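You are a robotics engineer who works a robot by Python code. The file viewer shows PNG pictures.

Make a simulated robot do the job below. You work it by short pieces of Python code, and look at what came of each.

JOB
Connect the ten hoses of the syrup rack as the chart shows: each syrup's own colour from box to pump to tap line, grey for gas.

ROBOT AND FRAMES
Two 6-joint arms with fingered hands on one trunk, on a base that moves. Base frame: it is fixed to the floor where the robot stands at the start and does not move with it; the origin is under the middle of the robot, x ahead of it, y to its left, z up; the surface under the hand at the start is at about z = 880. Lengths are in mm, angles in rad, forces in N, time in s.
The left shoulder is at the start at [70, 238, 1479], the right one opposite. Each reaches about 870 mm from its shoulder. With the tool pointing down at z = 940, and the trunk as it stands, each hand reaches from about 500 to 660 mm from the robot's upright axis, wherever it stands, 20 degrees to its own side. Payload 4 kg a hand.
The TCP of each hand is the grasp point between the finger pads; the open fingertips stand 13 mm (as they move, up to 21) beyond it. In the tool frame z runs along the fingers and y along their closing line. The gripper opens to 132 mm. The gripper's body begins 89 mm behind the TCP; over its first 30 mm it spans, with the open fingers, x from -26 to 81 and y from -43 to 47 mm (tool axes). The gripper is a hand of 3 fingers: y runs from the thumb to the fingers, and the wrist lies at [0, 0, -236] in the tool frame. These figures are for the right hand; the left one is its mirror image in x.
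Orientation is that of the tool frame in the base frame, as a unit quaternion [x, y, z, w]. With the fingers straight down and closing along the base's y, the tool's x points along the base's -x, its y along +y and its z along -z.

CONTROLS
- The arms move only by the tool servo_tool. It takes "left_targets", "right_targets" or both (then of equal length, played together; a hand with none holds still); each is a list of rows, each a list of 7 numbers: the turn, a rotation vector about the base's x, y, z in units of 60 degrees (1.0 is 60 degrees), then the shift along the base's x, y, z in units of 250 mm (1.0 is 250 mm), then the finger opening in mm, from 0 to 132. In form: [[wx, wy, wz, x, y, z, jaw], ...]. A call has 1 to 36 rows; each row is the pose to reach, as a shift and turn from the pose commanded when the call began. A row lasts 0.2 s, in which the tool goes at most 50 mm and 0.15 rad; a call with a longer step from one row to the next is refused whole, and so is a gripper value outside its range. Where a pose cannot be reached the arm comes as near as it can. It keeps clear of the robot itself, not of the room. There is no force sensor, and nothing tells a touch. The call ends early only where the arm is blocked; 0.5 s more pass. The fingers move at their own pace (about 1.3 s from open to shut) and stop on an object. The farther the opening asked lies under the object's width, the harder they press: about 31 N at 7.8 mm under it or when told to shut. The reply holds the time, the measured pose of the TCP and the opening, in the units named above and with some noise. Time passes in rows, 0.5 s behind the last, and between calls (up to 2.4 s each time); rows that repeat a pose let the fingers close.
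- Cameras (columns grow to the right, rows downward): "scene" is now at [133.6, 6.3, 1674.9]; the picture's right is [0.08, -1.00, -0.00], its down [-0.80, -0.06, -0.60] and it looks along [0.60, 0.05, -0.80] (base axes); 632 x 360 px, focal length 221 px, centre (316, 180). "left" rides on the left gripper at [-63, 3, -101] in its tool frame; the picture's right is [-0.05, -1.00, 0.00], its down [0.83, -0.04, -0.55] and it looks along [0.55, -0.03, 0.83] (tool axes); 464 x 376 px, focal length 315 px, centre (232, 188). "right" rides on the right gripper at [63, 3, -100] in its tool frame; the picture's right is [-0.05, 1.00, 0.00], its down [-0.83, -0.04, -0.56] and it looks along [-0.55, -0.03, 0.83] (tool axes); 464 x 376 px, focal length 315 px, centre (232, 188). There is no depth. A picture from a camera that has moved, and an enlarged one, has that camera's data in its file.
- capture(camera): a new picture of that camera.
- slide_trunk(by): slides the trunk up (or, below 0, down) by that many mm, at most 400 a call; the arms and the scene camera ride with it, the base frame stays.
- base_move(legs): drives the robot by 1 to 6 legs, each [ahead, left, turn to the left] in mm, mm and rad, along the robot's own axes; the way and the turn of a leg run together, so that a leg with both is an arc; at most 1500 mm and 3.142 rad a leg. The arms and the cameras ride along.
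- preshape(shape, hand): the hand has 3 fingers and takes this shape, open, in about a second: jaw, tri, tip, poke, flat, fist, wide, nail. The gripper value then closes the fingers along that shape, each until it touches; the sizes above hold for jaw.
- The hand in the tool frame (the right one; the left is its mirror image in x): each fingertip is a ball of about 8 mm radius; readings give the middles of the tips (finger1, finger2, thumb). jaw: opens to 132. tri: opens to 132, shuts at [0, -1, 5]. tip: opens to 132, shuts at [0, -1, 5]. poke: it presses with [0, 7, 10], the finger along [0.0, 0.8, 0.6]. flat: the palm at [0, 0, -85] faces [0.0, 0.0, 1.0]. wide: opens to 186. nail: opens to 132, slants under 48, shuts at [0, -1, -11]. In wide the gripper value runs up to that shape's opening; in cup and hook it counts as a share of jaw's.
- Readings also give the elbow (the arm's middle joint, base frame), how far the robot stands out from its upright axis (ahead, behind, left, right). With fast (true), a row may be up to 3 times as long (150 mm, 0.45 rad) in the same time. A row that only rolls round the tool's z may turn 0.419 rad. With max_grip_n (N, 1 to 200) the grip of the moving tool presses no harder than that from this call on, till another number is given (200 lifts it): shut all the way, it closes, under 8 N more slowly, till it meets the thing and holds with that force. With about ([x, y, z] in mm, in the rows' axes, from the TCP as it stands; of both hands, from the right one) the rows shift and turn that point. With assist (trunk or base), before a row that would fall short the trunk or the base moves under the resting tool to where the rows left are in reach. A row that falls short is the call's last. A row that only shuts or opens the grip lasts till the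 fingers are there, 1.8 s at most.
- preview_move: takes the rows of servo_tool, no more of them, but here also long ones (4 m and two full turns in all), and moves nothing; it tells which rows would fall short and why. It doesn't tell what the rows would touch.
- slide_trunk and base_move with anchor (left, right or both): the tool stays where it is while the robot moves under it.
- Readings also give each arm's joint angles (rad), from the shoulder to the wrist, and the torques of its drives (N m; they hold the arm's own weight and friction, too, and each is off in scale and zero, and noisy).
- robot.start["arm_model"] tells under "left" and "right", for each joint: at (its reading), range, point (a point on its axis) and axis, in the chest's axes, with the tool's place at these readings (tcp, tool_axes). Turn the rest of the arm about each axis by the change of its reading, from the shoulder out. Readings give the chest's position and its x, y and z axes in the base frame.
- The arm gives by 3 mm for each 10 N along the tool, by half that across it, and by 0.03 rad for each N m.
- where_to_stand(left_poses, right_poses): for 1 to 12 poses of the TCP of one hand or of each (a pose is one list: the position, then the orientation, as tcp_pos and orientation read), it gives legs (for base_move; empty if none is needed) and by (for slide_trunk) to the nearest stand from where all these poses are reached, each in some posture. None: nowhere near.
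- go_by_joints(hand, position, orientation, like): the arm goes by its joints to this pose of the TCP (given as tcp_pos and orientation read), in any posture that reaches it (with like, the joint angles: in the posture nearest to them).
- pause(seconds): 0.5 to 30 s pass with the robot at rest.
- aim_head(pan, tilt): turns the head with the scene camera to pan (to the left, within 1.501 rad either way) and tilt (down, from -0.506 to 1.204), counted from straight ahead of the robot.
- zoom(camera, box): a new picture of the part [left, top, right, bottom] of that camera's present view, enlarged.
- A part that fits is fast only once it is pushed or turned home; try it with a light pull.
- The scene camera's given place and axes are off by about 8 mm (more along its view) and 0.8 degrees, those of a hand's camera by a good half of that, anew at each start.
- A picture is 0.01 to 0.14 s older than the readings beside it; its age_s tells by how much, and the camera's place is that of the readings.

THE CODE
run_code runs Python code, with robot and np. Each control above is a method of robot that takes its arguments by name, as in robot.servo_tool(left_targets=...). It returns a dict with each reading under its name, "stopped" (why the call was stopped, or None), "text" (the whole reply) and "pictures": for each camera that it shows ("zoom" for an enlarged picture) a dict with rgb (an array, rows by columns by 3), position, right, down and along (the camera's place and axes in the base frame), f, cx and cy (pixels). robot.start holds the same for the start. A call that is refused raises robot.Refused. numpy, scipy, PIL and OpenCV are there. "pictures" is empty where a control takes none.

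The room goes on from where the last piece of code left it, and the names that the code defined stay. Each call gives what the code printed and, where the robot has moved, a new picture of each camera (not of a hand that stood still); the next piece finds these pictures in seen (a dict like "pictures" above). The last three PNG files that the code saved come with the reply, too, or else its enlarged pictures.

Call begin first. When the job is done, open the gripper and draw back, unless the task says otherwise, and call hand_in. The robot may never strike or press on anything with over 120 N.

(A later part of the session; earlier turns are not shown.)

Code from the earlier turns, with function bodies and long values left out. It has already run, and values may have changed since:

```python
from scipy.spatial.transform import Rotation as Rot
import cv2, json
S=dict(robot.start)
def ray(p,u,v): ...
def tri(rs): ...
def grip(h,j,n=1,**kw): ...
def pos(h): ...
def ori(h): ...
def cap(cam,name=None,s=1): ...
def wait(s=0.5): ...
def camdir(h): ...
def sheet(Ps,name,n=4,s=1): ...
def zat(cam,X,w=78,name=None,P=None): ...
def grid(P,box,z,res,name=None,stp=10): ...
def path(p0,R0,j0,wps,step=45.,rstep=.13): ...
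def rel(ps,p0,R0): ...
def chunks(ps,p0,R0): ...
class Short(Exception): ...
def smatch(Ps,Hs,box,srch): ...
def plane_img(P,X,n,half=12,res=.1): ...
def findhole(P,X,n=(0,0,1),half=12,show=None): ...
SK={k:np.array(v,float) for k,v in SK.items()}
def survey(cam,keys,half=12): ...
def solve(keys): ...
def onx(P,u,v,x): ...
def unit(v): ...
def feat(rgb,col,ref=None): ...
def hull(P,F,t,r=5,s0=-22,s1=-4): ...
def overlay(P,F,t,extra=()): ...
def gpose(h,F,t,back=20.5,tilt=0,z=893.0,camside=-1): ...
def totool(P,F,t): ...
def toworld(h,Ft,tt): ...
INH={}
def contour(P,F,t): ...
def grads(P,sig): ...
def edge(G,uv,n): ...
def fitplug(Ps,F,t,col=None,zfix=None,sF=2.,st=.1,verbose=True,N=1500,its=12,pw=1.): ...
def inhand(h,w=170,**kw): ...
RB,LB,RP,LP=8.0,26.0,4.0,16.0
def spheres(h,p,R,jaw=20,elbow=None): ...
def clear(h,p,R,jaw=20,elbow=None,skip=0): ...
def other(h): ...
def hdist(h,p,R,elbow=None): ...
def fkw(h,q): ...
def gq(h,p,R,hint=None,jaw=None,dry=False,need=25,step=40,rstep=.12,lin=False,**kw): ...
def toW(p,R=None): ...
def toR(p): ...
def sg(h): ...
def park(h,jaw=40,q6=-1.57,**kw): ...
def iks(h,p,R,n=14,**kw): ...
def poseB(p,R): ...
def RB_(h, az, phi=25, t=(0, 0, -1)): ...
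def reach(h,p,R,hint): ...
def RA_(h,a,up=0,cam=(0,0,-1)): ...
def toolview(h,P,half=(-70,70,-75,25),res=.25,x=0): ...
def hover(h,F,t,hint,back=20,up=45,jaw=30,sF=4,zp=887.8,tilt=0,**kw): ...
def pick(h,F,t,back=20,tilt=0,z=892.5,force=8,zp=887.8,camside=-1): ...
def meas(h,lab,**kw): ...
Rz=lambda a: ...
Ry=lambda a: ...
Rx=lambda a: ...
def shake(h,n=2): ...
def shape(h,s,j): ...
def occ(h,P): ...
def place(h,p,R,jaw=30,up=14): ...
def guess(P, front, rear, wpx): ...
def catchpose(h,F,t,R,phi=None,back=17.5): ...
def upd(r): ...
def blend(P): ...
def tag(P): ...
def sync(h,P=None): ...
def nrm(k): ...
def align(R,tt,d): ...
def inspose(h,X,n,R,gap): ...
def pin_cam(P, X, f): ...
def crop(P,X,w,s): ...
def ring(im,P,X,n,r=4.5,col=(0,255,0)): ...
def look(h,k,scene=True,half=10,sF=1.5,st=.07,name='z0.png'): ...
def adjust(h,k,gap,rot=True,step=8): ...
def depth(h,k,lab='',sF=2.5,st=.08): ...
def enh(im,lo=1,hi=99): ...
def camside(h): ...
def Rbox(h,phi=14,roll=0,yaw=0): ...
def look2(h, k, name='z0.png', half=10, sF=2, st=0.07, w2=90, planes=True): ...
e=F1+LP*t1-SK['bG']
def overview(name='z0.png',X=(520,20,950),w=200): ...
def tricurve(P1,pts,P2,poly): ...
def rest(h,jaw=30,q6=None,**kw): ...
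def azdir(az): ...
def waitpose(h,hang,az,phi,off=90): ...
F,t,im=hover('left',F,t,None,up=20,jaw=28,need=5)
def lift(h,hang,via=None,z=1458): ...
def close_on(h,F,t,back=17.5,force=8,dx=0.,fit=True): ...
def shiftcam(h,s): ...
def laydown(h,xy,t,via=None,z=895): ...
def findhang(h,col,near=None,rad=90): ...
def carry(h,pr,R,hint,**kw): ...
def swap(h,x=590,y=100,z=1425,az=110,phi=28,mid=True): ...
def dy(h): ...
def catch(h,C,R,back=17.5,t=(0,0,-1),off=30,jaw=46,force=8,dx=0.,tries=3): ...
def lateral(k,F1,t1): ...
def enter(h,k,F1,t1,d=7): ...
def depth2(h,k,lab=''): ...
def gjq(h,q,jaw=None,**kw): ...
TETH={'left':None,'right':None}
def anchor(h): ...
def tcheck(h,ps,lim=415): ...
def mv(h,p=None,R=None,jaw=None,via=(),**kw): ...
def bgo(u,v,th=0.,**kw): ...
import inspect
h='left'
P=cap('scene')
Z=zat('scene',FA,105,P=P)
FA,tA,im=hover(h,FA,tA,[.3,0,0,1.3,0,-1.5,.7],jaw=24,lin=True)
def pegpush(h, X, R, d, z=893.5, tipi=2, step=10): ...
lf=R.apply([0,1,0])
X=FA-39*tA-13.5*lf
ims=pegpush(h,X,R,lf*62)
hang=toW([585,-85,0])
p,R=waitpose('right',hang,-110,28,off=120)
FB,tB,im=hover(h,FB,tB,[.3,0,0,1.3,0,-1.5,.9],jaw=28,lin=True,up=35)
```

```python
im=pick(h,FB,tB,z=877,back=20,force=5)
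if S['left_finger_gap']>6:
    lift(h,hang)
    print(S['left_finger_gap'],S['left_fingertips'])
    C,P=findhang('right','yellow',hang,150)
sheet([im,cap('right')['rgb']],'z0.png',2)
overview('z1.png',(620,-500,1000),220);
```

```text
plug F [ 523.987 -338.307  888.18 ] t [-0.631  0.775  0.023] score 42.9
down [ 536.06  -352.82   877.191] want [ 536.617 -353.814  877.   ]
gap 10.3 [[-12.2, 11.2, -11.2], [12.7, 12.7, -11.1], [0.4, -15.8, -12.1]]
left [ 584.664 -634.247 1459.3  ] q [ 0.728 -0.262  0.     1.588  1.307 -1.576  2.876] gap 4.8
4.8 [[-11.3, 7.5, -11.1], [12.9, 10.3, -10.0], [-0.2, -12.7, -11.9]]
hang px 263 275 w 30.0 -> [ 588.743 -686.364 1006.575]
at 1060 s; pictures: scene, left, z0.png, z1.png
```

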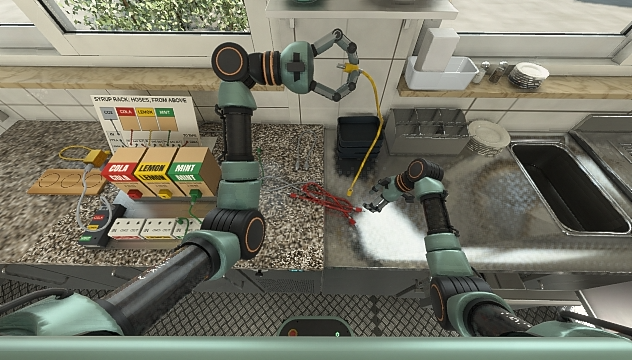

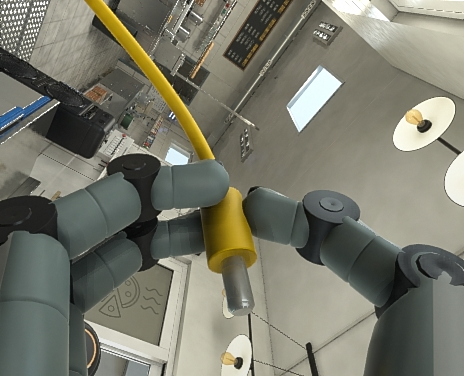

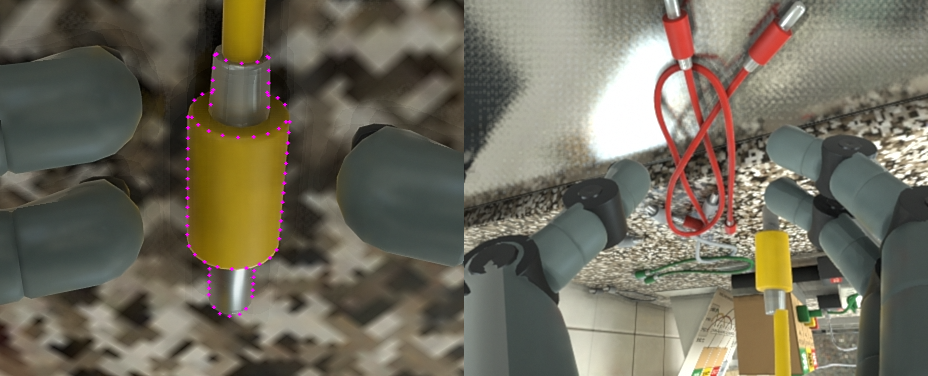

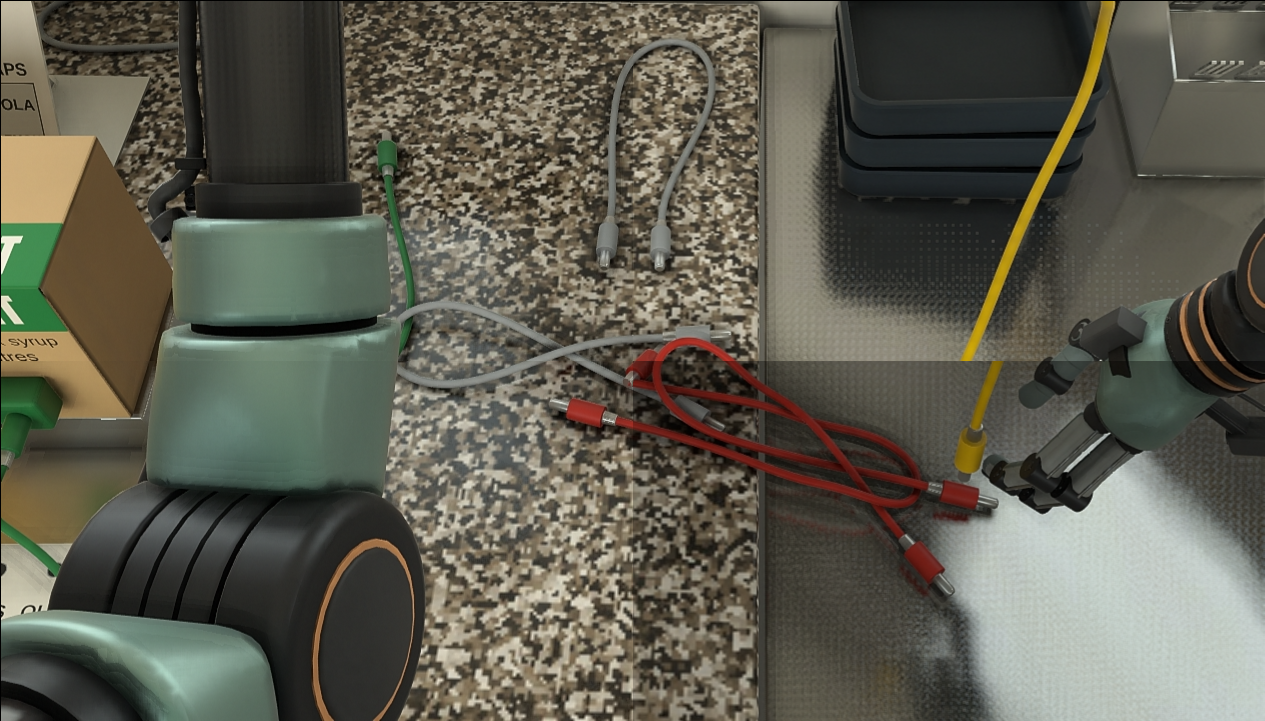

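```python
Cs=[]
for i in range(3):
    C,P=findhang('right','yellow',hang,150); Cs.append(C); wait(.5) if i<2 else None
print(np.ptp(Cs,axis=0),S['left_finger_gap'])
if np.ptp(Cs,axis=0)[:2].max()<8:
    catch('right',np.mean(Cs,0),RB_('right',-110,28))
print(S['left_finger_gap'],S['clock'])
```

```text
hang px 328 271 w 41.5 -> [ 552.283 -721.633 1016.031]
hang px 327 272 w 40.4 -> [ 552.974 -717.799 1015.748]
hang px 319 273 w 39.5 -> [ 556.308 -716.253 1015.437]
[4.025 5.38  0.594] 4.7
plug F [ 561.37  -725.05   995.783] t [-0.046  0.01  -0.999] score 26.8
plug F [ 561.886 -720.82   997.077] t [-0.062  0.022 -0.998] score 25.5
 move [0.686 5.825 2.102] t in tool [0.469 0.066 0.881]
plug F [ 560.734 -716.5    995.139] t [-0.166 -0.054 -0.985] score 27.6
 move [-0.455  5.347 -2.573] t in tool [0.558 0.138 0.819]
plug F [ 559.812 -715.924  994.555] t [-0.17  -0.182 -0.969] score 27.3
 move [-0.99   2.547 -1.306] t in tool [0.657 0.097 0.748]
Traceback (most recent call last):
  File "code145", line 6, in <module>
    catch('right',np.mean(Cs,0),RB_('right',-110,28))
    ~~~~~^^^^^^^^^^^^^^^^^^^^^^^^^^^^^^^^^^^^^^^^^^^^
  File "code119", line 20, in catch
    else: sheet(ims[-3:],'z0.png',3); raise Short('plug does not stay')
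                                      ^^^^^^^^^^^^^^^^^^^^^^^^^^^^^^^^^
Short: plug does not stay
at 1083 s; pictures: scene, right, z0.png
```

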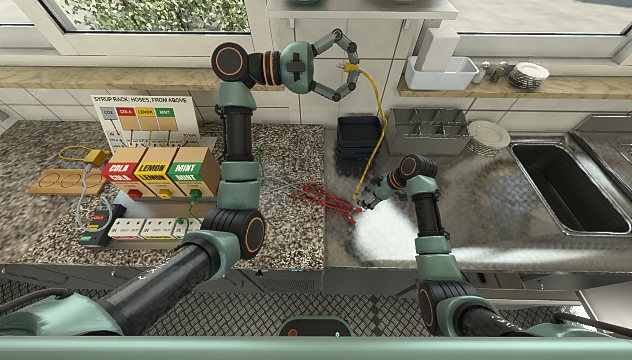

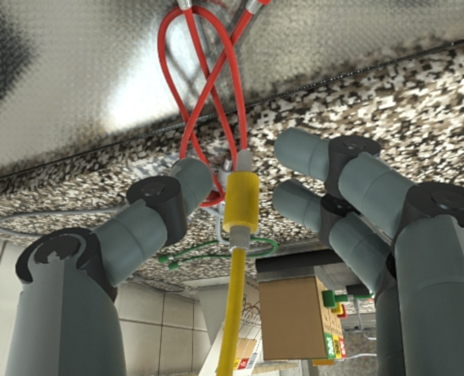

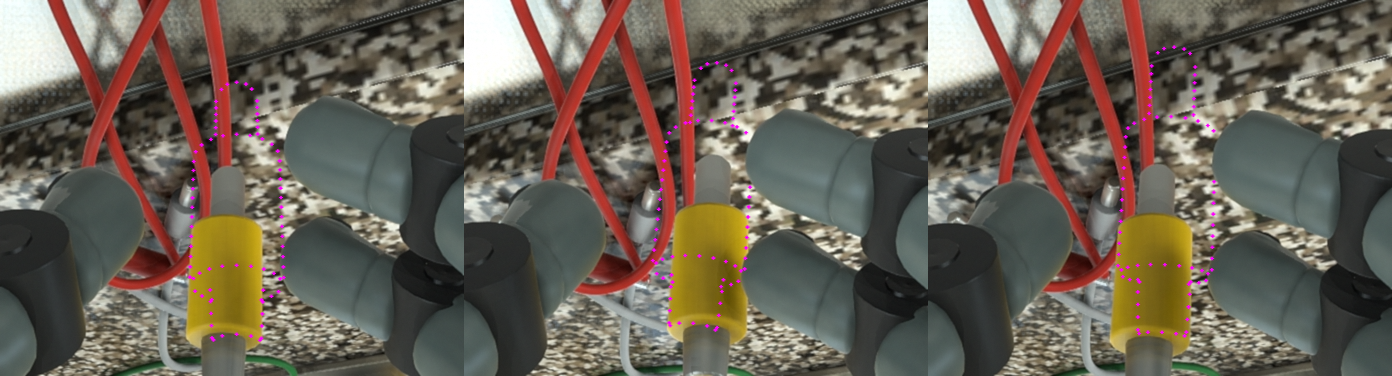

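```python
def bodypx(Z,col,near=None):
    m=(feat(Z['rgb'],col)>.5).astype(np.uint8); m=cv2.morphologyEx(m,cv2.MORPH_CLOSE,np.ones((3,3),np.uint8))
    D=cv2.distanceTransform(m,cv2.DIST_L2,5)
    if near is not None:
        yy,xx=np.mgrid[:D.shape[0],:D.shape[1]]; D=D*(np.hypot(xx-near[0],yy-near[1])<near[2])
    r=D.max(); y,x=np.unravel_index(D.argmax(),D.shape); ys,xs=np.nonzero(D>r*.8); kk=np.hypot(ys-y,xs-x)<2.5*r
    return np.array([xs[kk].mean()+.5,ys[kk].mean()+.5]),2*r
C,P=findhang('right','yellow',hang,200)
Ps=cap('scene'); Zs=zat('scene',C,105,P=Ps); a,w=bodypx(Zs,'yellow'); 
Zh=zat('right',C,200,P=P); b,w2=bodypx(Zh,'yellow')
print(a,w,b,w2); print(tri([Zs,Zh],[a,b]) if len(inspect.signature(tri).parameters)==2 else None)
print(S['left_finger_gap'],S['clock'])
```

```text
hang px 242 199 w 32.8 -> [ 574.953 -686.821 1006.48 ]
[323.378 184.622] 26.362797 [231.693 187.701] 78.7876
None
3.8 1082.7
at 1083 s; pictures: 1602_zoom.png, 1603_zoom.png
```

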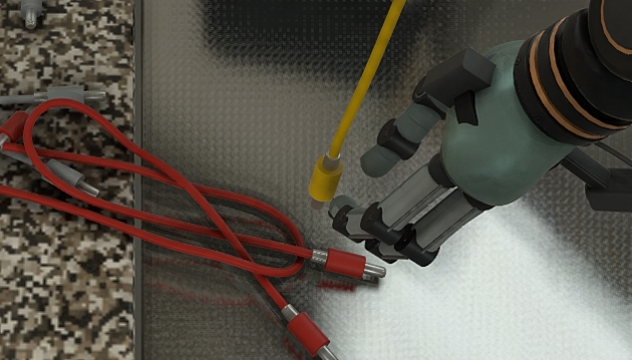

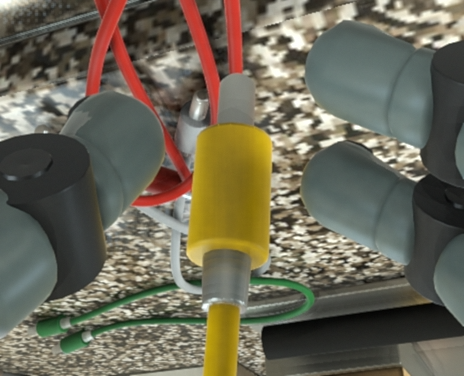

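```python
X,e=tri([ray(Zs,a),ray(Zh,b)]); print(X,e)
R=RB_('right',-110,28); t=np.array([0,0,-1.]); F=(X+C)/2+13*t
mv('right',F-17.5*t-R.apply([0,2.5,4.5])+8*azdir(-110),R,jaw=40,step=20,quiet=True)
C,P=findhang('right','yellow',hang,200)
catch('right',C,R,off=0)
print(S['left_finger_gap'],S['clock'])
```

```text
Traceback (most recent call last):
  File "code147", line 1, in <module>
    X,e=tri([ray(Zs,a),ray(Zh,b)]); print(X,e)
             ~~~^^^^^^
TypeError: ray() missing 1 required positional argument: 'v'
at 1083 s; pictures: none, as the robot has not moved
```

```python
X,e=tri([ray(Zs,*a),ray(Zh,*b)]); print(X,e)
R=RB_('right',-110,28); t=np.array([0,0,-1.]); F=(X+C)/2+13*t
mv('right',F-17.5*t-R.apply([0,2.5,4.5])+8*azdir(-110),R,jaw=40,step=20,quiet=True)
C,P=findhang('right','yellow',hang,200)
catch('right',C,R,off=0)
print(S['left_finger_gap'],S['clock'])
```

```text
[ 572.483 -690.834 1007.902] [1.21, 1.21]
hang px 249 181 w 36.0 -> [ 575.688 -685.546 1007.031]
plug F [ 575.397 -688.614  997.723] t [-0.093  0.017 -0.995] score 44.0
 move [5.354 8.407 2.238] t in tool [0.481 0.093 0.871]
plug F [ 574.692 -688.59   997.004] t [-0.09   0.031 -0.995] score 39.9
 move [-1.289 -0.577  0.04 ] t in tool [0.469 0.095 0.878]
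 try 0 dx 0.0 dy 2.4 7.9 [[11.9, 13.6, 4.8], [-12.1, 11.2, 5.0], [-0.2, -12.1, 3.8]]
right in hand [ 6.091  2.508 21.379] [ 0.392 -0.041  0.919] world [ 576.568 -687.017  997.296] [ 0.072  0.063 -0.995] score 28.0
3.9 1090.1
at 1090 s; pictures: scene, right, z0.png
```

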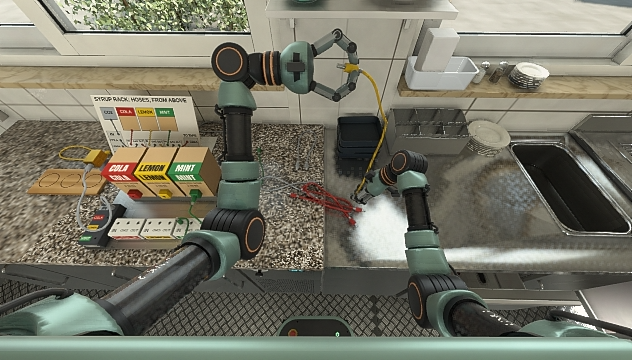

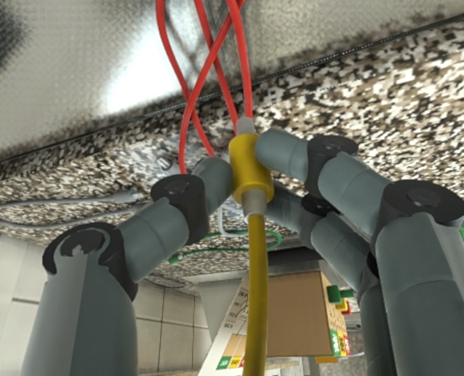

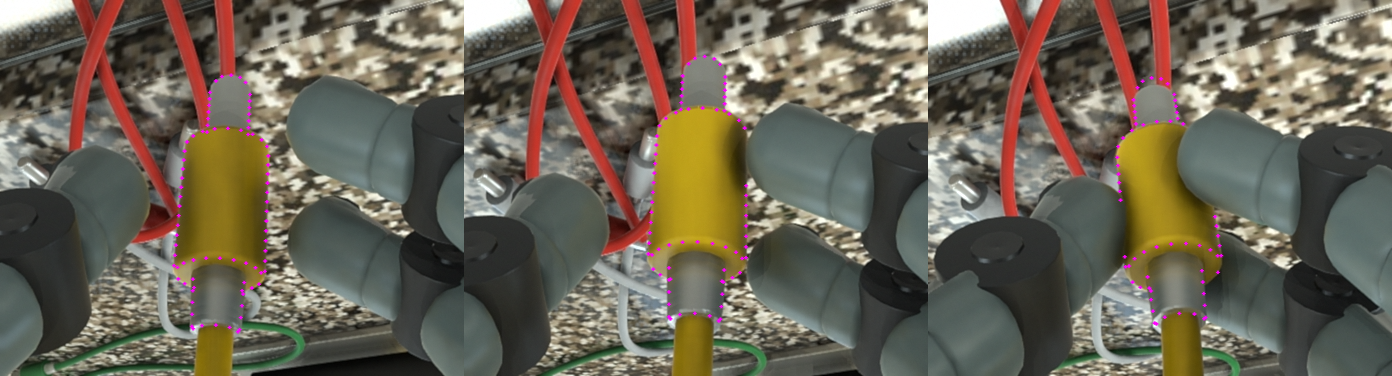

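```python
mv('right',pos('right')+[-30,55,5],step=20,quiet=True)
laydown('left',[470,-335],[-.25,.97,0])
print(pos('left'),dy('right'))
a=cap('left')['rgb']
hang=swap('right',x=560)
print(hang,dy('right'),S['clock'])
C,P=findhang('left','yellow',hang,150)
sheet([a,P['rgb']],'z0.png',2)
```

```text
gap 4.5
[ 476.662 -355.015  998.   ] 0.9000000000000004
right [ 591.114 -450.612 1427.3  ] q [ 0.682 -0.269  0.     1.543  1.299 -1.564  0.651] gap 5.7
[[12.3, 12.2, 5.3], [-11.6, 11.6, 5.5], [-0.1, -12.4, 4.0]]
[ 605.512 -519.779    0.   ] 0.5999999999999996 1128.0
hang px 240 254 w 22.0 -> [ 618.15  -515.978  970.777]
at 1129 s; pictures: scene, right, left, z0.png
```

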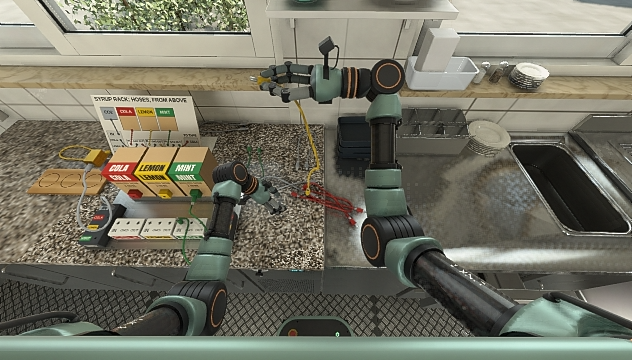

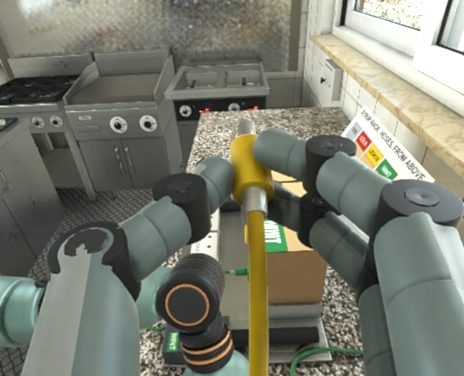

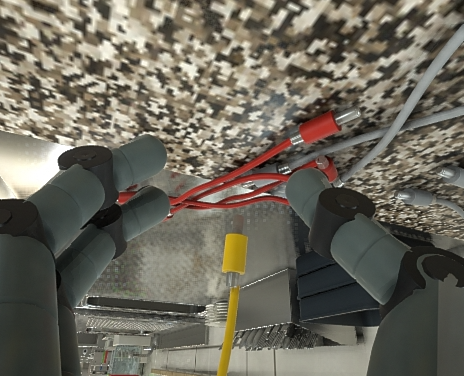

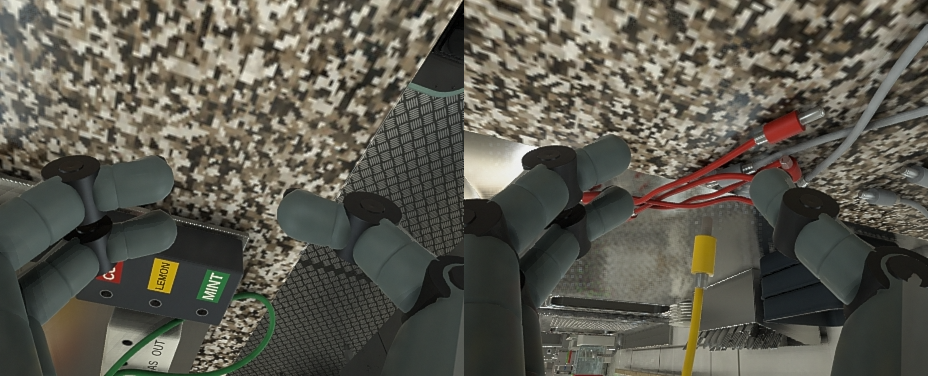

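```python
def catch2(h,col,C,R,**kw):
    t=np.array([0,0,-1.]); cd=R.apply([-sg(h),0,0]); cd=unit(cd*[1,1,0])
    for off in (40,10):
        mv(h,C+13*t-17.5*t-R.apply([0,2.5,4.5])+off*cd,R,jaw=46,step=25,quiet=True)
        C1,P=findhang(h,col,C,60)
        if C1 is None: raise Short('lost')
        C=C1
    catch(h,C,R,off=0,**kw)
catch2('left','yellow',C,RB_('left',110,28))
print(dy('right'),dy('left'),S['clock'])
```

```text
hang px 224 217 w 30.8 -> [ 618.358 -515.5    972.01 ]
hang px 218 190 w 35.2 -> [ 620.635 -518.925  970.302]
plug F [ 621.398 -516.237  959.324] t [ 0.046  0.141 -0.989] score 47.8
 move [  4.015 -14.344  -0.556] t in tool [-0.568 -0.091  0.818]
plug F [ 621.975 -515.896  959.379] t [ 0.046  0.144 -0.989] score 49.8
 move [ 0.698 -2.118  0.053] t in tool [-0.57  -0.093  0.817]
plug F [ 621.271 -514.923  960.31 ] t [ 0.048  0.138 -0.989] score 51.0
 move [0.29  1.155 0.816] t in tool [-0.564 -0.092  0.82 ]
 try 0 dx 0.0 dy 1.5 6.9 [[-11.8, 11.7, 6.3], [11.3, 10.2, 5.6], [-0.4, -12.4, 3.9]]
left in hand [-7.764  0.381 18.977] [-0.374 -0.105  0.921] world [ 621.319 -516.779  960.444] [ 0.135 -0.065 -0.989] score 33.8
1.299999999999999 1.5 1152.7
at 1154 s; pictures: scene, right, left, z0.png
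```

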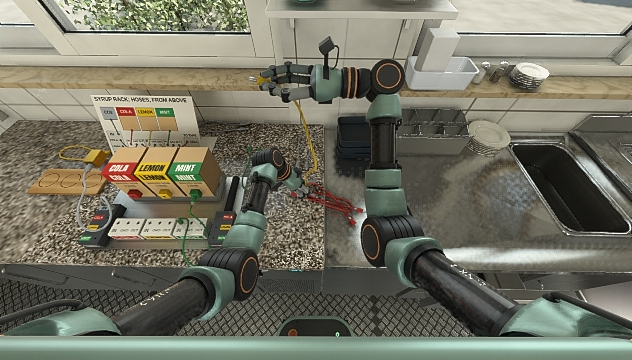

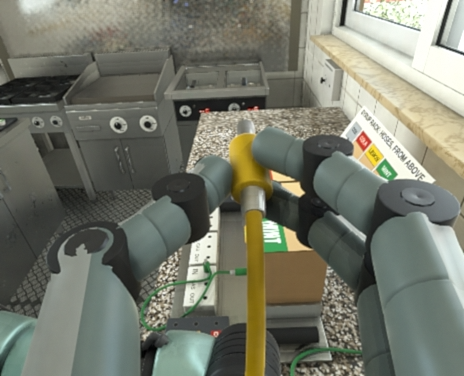

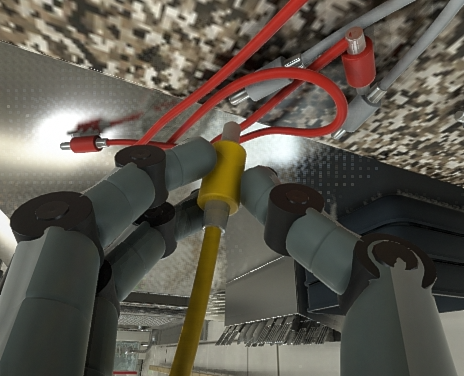

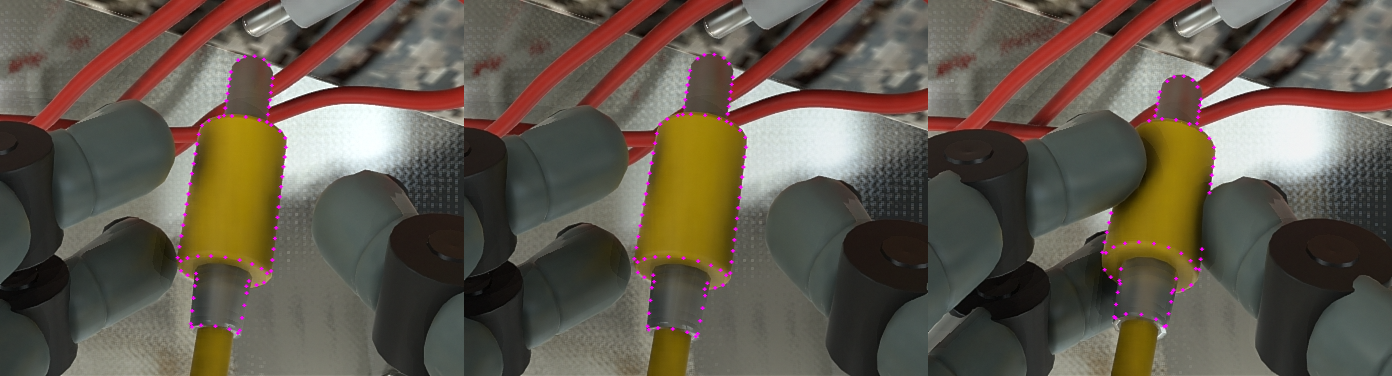

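```python
p,R=toW([520,60,1110],RB_('left',115,34)); mv('left',p,R,step=25,quiet=True)
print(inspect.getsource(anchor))
carry('right',[530,-215,1170],Rbox('right',18),[.1,0,0,1.8,0,-.5,1.57],lin=True)
TETH['right']='left';TETH['left']='right'
print(pos('right'),pos('left'),dy('right'),dy('left'),S['right_joint angles'],S['left_joint angles'],S['clock'])
overview('z0.png',(520,-600,1100),300);
```

```text
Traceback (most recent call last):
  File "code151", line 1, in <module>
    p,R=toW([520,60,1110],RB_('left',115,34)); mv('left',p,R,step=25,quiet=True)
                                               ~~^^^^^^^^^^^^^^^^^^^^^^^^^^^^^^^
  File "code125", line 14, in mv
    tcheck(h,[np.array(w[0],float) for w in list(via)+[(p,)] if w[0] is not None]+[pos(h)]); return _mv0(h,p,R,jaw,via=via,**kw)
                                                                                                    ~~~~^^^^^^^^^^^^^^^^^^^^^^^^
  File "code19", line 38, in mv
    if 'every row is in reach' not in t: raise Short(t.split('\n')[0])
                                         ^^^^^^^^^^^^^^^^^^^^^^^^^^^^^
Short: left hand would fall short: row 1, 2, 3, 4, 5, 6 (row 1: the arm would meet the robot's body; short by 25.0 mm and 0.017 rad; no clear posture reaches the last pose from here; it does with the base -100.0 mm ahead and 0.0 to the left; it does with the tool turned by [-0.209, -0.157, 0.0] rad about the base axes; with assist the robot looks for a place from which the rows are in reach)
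at 1157 s; pictures: scene
```

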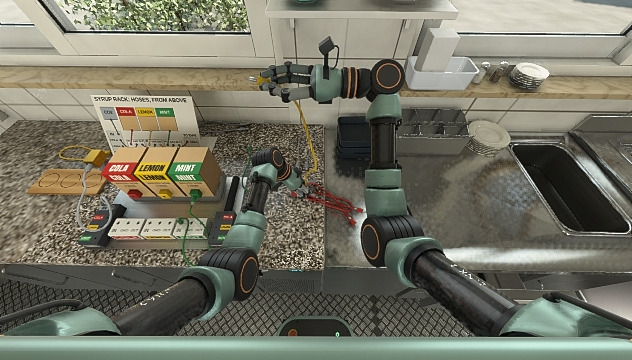

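```python
print(S['left_joint angles'])
p,R=toW([540,105,1110],RB_('left',115,36)); mv('left',p,R,via=[(pos('left')+[-10,50,40],None,None)],step=25,quiet=True)
carry('right',[530,-205,1170],Rbox('right',18),[.1,0,0,1.8,0,-.5,1.57],lin=True)
TETH['right']='left';TETH['left']='right'
print(pos('right'),pos('left'),dy('right'),dy('left'),S['right_joint angles'],S['left_joint angles'],S['clock'])
overview('z0.png',(520,-600,1100),300);
```

```text
[0.457, -0.213, 0.0, 1.129, 0.262, -1.388, -2.744]
Traceback (most recent call last):
  File "code113", line 3, in carry
    p,Rw=toW(pr,R); return gq(h,p,Rw,hint=hint,step=30,rstep=.11,quiet=True,**kw)
                           ~~^^^^^^^^^^^^^^^^^^^^^^^^^^^^^^^^^^^^^^^^^^^^^^^^^^^^
  File "code31", line 51, in gq
    return mv(h,via=[(a,b,j) for a,b,_ in W[:-1]],p=p,R=R,jaw=j,step=49,rstep=.149,**kw)
  File "code125", line 14, in mv
    tcheck(h,[np.array(w[0],float) for w in list(via)+[(p,)] if w[0] is not None]+[pos(h)]); return _mv0(h,p,R,jaw,via=via,**kw)
                                                                                                    ~~~~^^^^^^^^^^^^^^^^^^^^^^^^
  File "code19", line 38, in mv
    if 'every row is in reach' not in t: raise Short(t.split('\n')[0])
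                                         ^^^^^^^^^^^^^^^^^^^^^^^^^^^^^
Short: right hand would fall short: row 6, 7, 12, 13, 14, 15, 16, 17, 18, 19 (row 6: the arm would meet the robot's body; short by 6.0 mm and 0.035 rad; the last pose is in reach with the trunk moved by -350.0 mm; with assist the robot looks for a place from which the rows are in reach)
at 1164 s; pictures: scene, right, left
```

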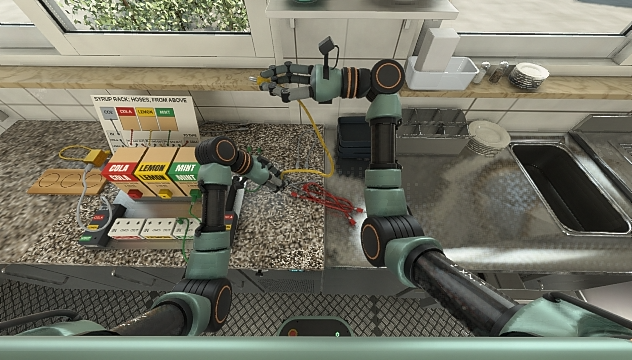

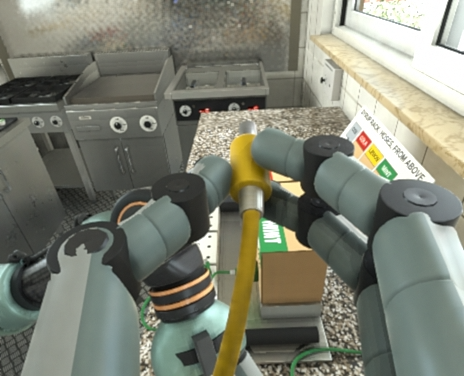

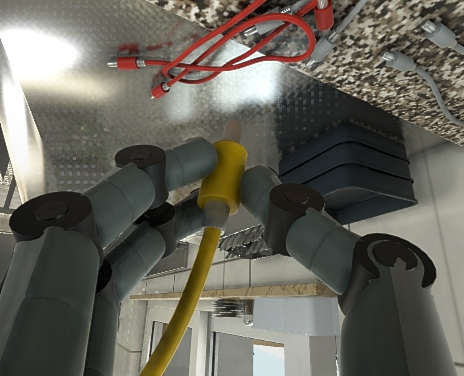

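```python
for pr,yaw in [([560,-240,1170],0),([560,-200,1170],15),([580,-235,1150],0),([560,-170,1190],25)]:
    p,R=toW(pr,Rbox('right',18,yaw=yaw)); print(pr,yaw,reach('right',p,R,[.1,0,0,1.8,0,-.5,1.57]),np.linalg.norm(p-pos('left')))
```

```text
[560, -240, 1170] 0 ('OK', array([-0.221,  0.036,  0.   ,  2.146,  0.006, -0.668,  1.602])) 348.8961373185742
[560, -200, 1170] 15 ('OK', array([-0.198,  0.136,  0.   ,  2.121,  0.424, -0.686,  1.291])) 309.62763485410295
[580, -235, 1150] 0 ('OK', array([-0.171,  0.006,  0.   ,  2.038,  0.002, -0.609,  1.575])) 342.91965697517986
[560, -170, 1190] 25 ('OK', array([-0.138,  0.176,  0.   ,  2.128,  0.644, -0.795,  1.134])) 285.192637505755
at 1168 s; pictures: scene
```

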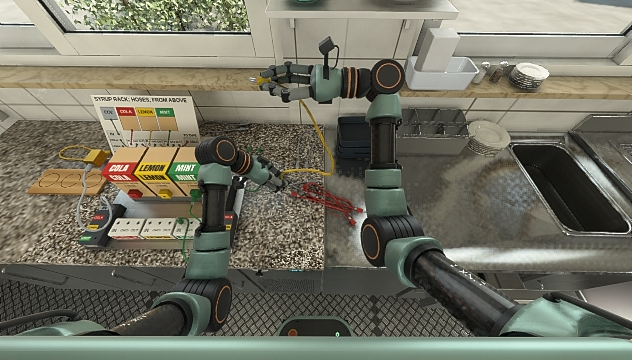

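```python
carry('right',[560,-200,1180],Rbox('right',18,yaw=15),[-.2,.1,0,2.1,.4,-.7,1.3])
TETH['right']='left';TETH['left']='right'
p,R=toW([540,95,1160],RB_('left',115,44)); mv('left',p,R,step=25,quiet=True)
bgo(-90,258,0)
print(pos('right'),pos('left'),dy('right'),dy('left'),S['clock'])
sheet([meas('right','r'),meas('left','l')],'z1.png',2)
overview('z0.png',(480,180,1050),260);
```

```text
base [-86.004 266.445  -0.009] 
[ 466.424   56.557 1180.1  ] [ 454.396  349.613 1159.5  ] 1.1999999999999993 2.1999999999999993 1178.9
r 1178.9 5.5 [[11.5, 11.0, 4.9], [-11.3, 9.8, 5.3], [1.0, -11.4, 4.0]]
right in hand [ 2.536  4.311 22.66 ] [0.125 0.078 0.989] world [ 488.829   57.274 1174.473] [ 0.969  0.168 -0.183] score 22.3
l 1178.9 5.5 [[-11.6, 12.7, 6.3], [12.5, 10.5, 4.4], [0.5, -11.6, 4.3]]
left in hand [-7.145 -1.822 19.885] [-0.357 -0.296  0.886] world [ 459.135  342.504 1139.89 ] [ 0.417 -0.207 -0.885] score 28.3
at 1186 s; pictures: scene, right, left, z1.png, z0.png
```

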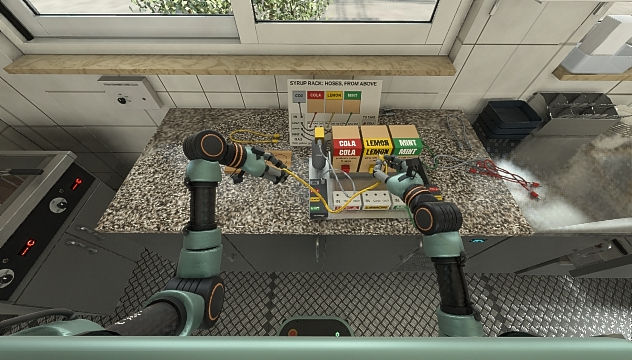

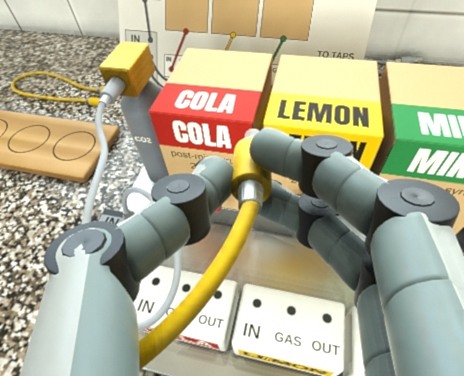

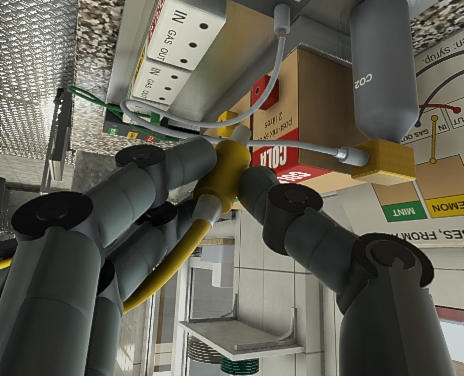

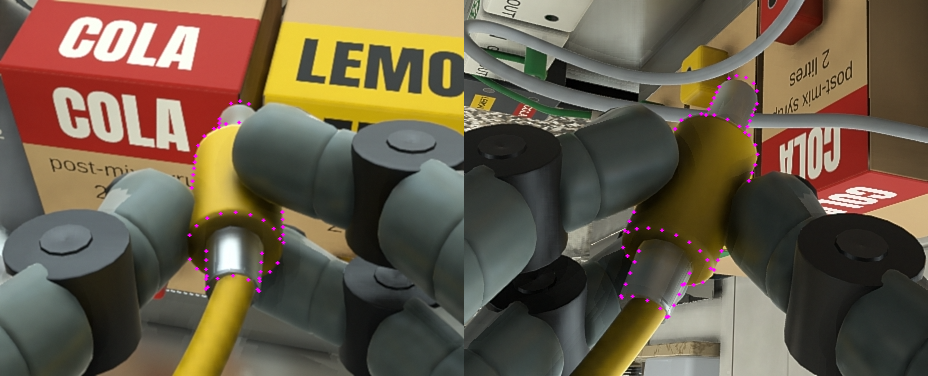

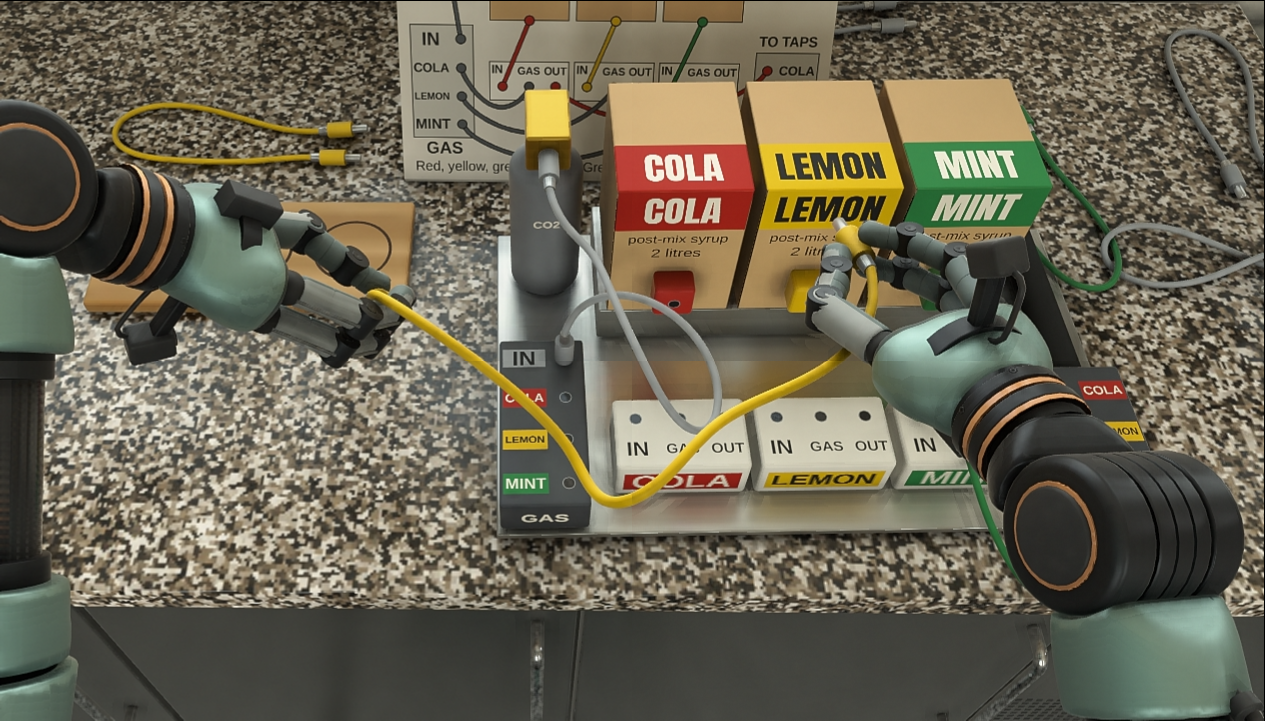

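```python
bgo(-50,258,0)
p,R=toW([520,75,1140],RB_('left',110,44)); mv('left',p,R,step=25,quiet=True)
h='right';k='bL'
p,R=inspose(h,SK[k],nrm(k),Rbox(h,8),22); R=Rot.from_rotvec([0,.04,0])*R; p=SK[k]+nrm(k)*22-R.apply(INH[h][0]+LP*INH[h][1])
print(p,R.apply([0,0,1]),clear(h,p,R,6),np.linalg.norm(p-pos('left')))
mv(h,p,R,via=[(p+[-25,0,120],R,None),(p+[-15,0,25],R,None)],step=25)
look(h,k); print(dy('right'),dy('left'))
```

```text
base [-53.649 256.8    -0.002] 
[532.957  20.263 970.492] [ 0.982  0.087 -0.165] (16.1, 'pumps', 3) 361.59596481257046
right [533.472  20.859 968.7  ] q [-0.082  0.04   0.     1.251  2.777 -0.257 -1.189] gap 5.5
hole (array([-0.01 ,  1.162,  0.475]), np.float64(4.41), 72) 
right in hand [ 2.364  5.195 23.322] [0.13  0.098 0.987] score 22.0 | tip-hole [-21.118  -1.282  -3.657] tilt [-0.001 -0.02  -0.036]
 scene hole [0.568 0.315 0.306] 3.93 46
-0.7000000000000011 3.5
at 1197 s; pictures: scene, right, left, z0.png
```

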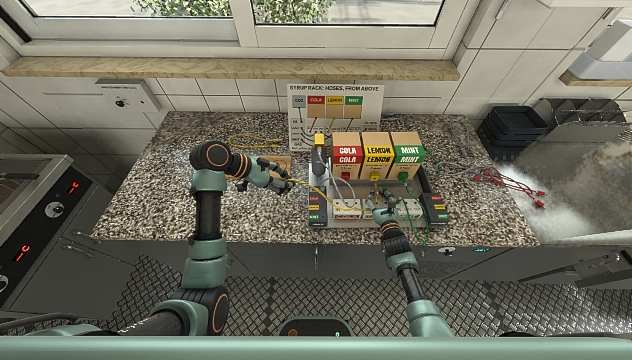

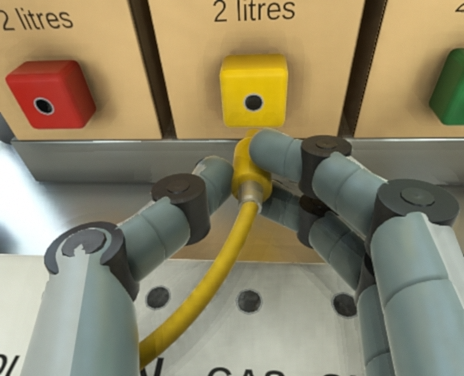

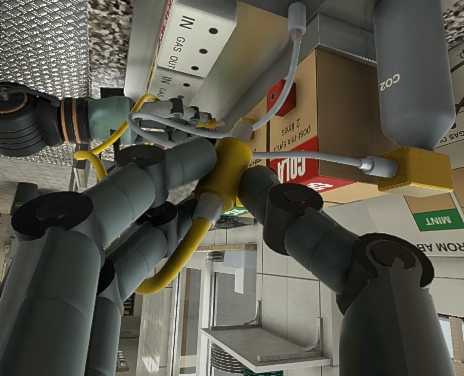

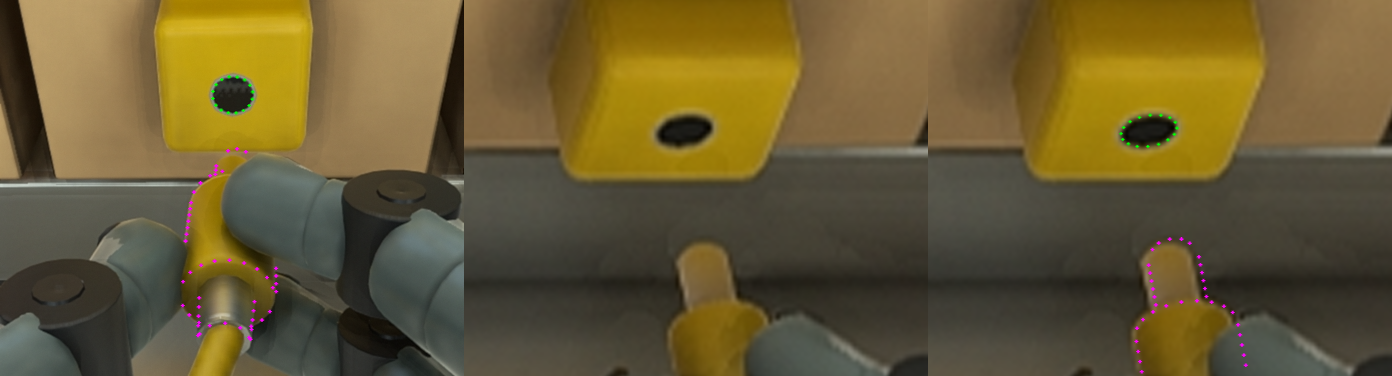

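```python
def look3(h,k,o='scene',name='z0.png',half=10,sF=2,st=.07,w2=105,lab=''):
    X,n=SK[k],nrm(k); P=sync(h); F,t=toworld(h,*INH[h]); Po=cap(o)
    Z=occ(h,zat(h,(X+F-30*t)/2,200,P=P)); Zh=zat(h,X,80,P=P); Zo=zat(o,(X+F-20*t)/2,w2,P=Po)
    es=[];Q=[]
    for A,B,lim in ((Zh,Z,.3),(Zo,Zo,.75)):
        f=findhole(A,X,n,half); good=f is not None and f['inl']>=25 and abs(f['r']-4.47)<lim
        print(' hole',None if f is None else (f['X']-X,round(f['r'],2),f['inl']),'' if good else 'NOT USED')
        e=pin_cam(A,X,f)[1] if good else (look.es[len(es)] if getattr(look,'k',None)==k else np.zeros(3)); es.append(e); B=dict(B); B['position']=B['position']+e
        if B is not Z and len(Q)==1 and o=='scene': B=crop(B,(X+F-20*t)/2,94,4)
        Q.append(B)
    Q[1]=occ(h,Q[1])
    for B in Q: B['occ']=[(c+es[0],r) for c,r in B['occ']]
    F1,t1=fitplug(Q,F+es[0],t,sF=sF,st=st,verbose=False); look.eh=es[0]; look.es=es; look.k=k; INH[h]=totool(P,F1-es[0],t1)
    print(lab,h,'in hand',INH[h][0],INH[h][1],'score',round(fitplug.score,1),'| tip-hole',F1+LP*t1-X,'tilt',t1+n)
    ims=[ring(overlay(B,F1,t1),B,X,n) for B in Q]+[enh(Q[1]['rgb'])]
    if name: sheet([cv2.resize(i,(464,376)) for i in ims],name,3)
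    look.Q=Q; look.ims=ims
    return F1,t1
F1,t1=look3(h,k)
adjust(h,k,6,rot=False)
F1,t1=look3(h,k); print(dy('right'),dy('left'))
```

```text
hole (array([-0.01 ,  1.162,  0.476]), np.float64(4.42), 72) 
 hole (array([ 0.005, -0.52 , -1.359]), np.float64(3.98), 42) 
 right in hand [ 1.902  4.755 23.592] [0.14  0.077 0.987] score 41.8 | tip-hole [-21.147  -0.429  -3.995] tilt [-0.     0.002 -0.027]
 hole (array([-0.014,  1.577,  0.183]), np.float64(4.45), 53) 
 hole (array([ 0.006, -0.643, -1.561]), np.float64(3.94), 53) 
 right in hand [ 1.268  4.941 24.726] [0.141 0.077 0.987] score 40.7 | tip-hole [-4.952 -0.183 -0.484] tilt [-0.     0.002 -0.026]
-0.7000000000000011 3.5
at 1198 s; pictures: scene, right, z0.png
```

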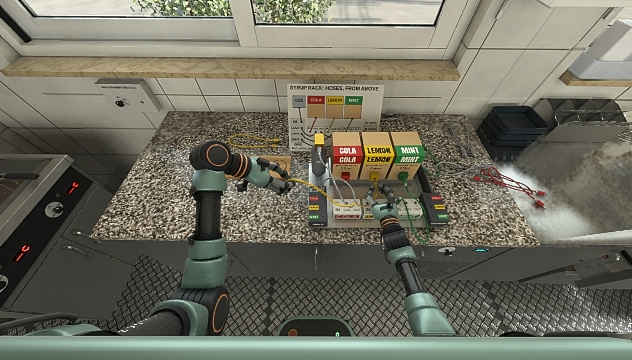

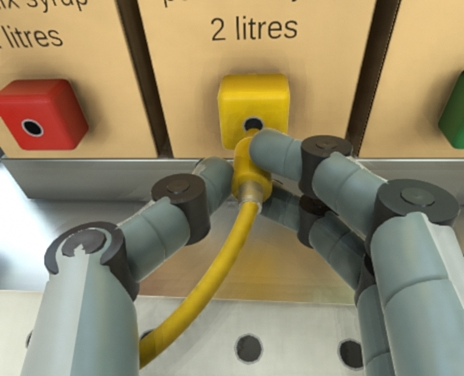

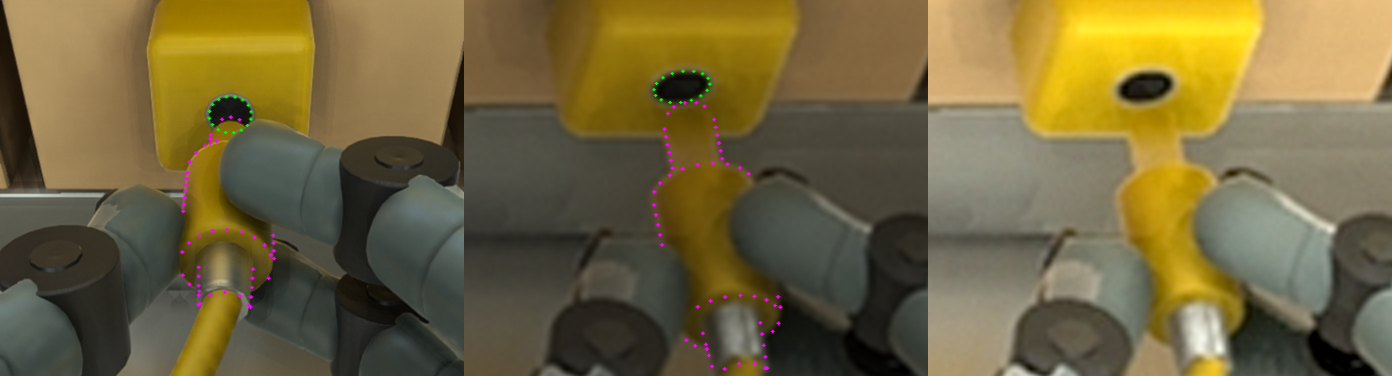

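```python
enter(h,k,F1,t1,7)
F1,t1=look3(h,k,lab='entered'); print('face gap',(F1-SK[k])@nrm(k),dy('right'),dy('left'),S['right_joint torques'])
```

```text
hole (array([-0.011,  1.256,  2.203]), np.float64(3.95), 24) NOT USED
 hole (array([-0.008,  0.889, -0.886]), np.float64(3.61), 27) NOT USED
entered right in hand [-0.762  5.654 24.09 ] [0.049 0.109 0.993] score 37.4 | tip-hole [ 5.388 -1.82  -2.629] tilt [-0.007 -0.032 -0.115]
face gap 10.514190062096443 -0.7000000000000011 3.5 [7.76, 0.8, 0.45, 6.44, 0.0, -0.77, -0.05]
at 1202 s; pictures: scene, right, z0.png
```

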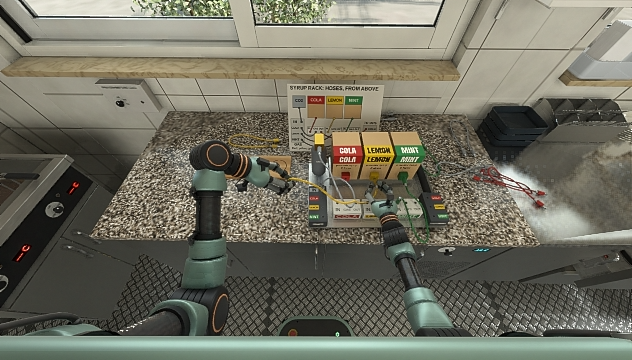

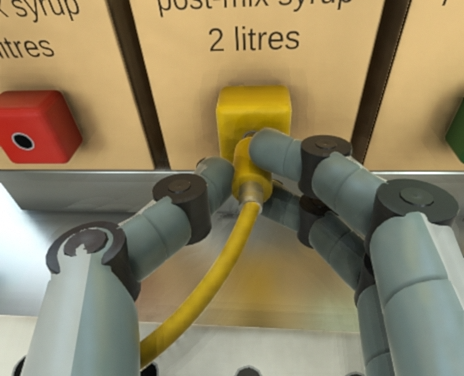

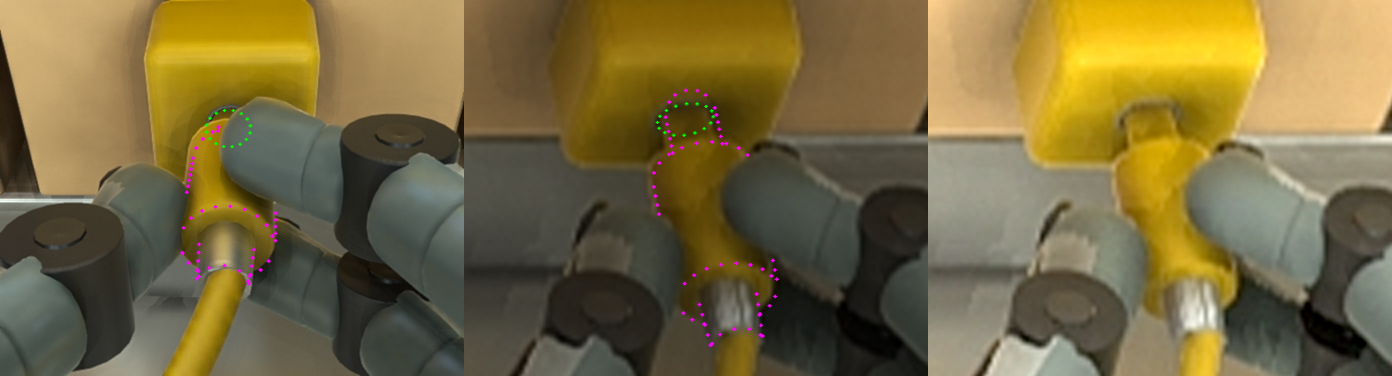

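```python
n=nrm(k); INH[h]=(np.array([1.3,4.9,24.3]),unit([.13,.08,.987]))
def view(k,lab='',w=105):
    Z=zat('scene',SK[k]+15*nrm(k),w); return enh(crop(Z,SK[k]+15*nrm(k),70,5)['rgb'])
grip(h,0,1,max_grip_n=18); p0=pos(h).copy(); ims=[]
for d in (9,5,4):
    mv(h,pos(h)-n*d,step=3,quiet=True); ims.append(view(k)); print(d,pos(h)-p0,round(dy(h),1),S[h+'_finger_gap'],S['right_joint torques'])
sheet(ims,'z0.png',3)
```

```text
9 [ 3.88   1.382 -0.5  ] -0.7 4.3 [11.65, -0.42, 0.47, 6.81, 0.03, -0.98, -0.09]
5 [ 4.357 -0.016 -1.3  ] -0.7 4.8 [14.53, -0.27, 0.45, 7.47, 0.06, -0.89, -0.08]
4 [ 7.496  1.793 -0.9  ] -0.7 5.0 [15.52, 0.1, 0.46, 8.56, 0.1, -0.85, -0.08]
at 1214 s; pictures: scene, right, left, z0.png
```

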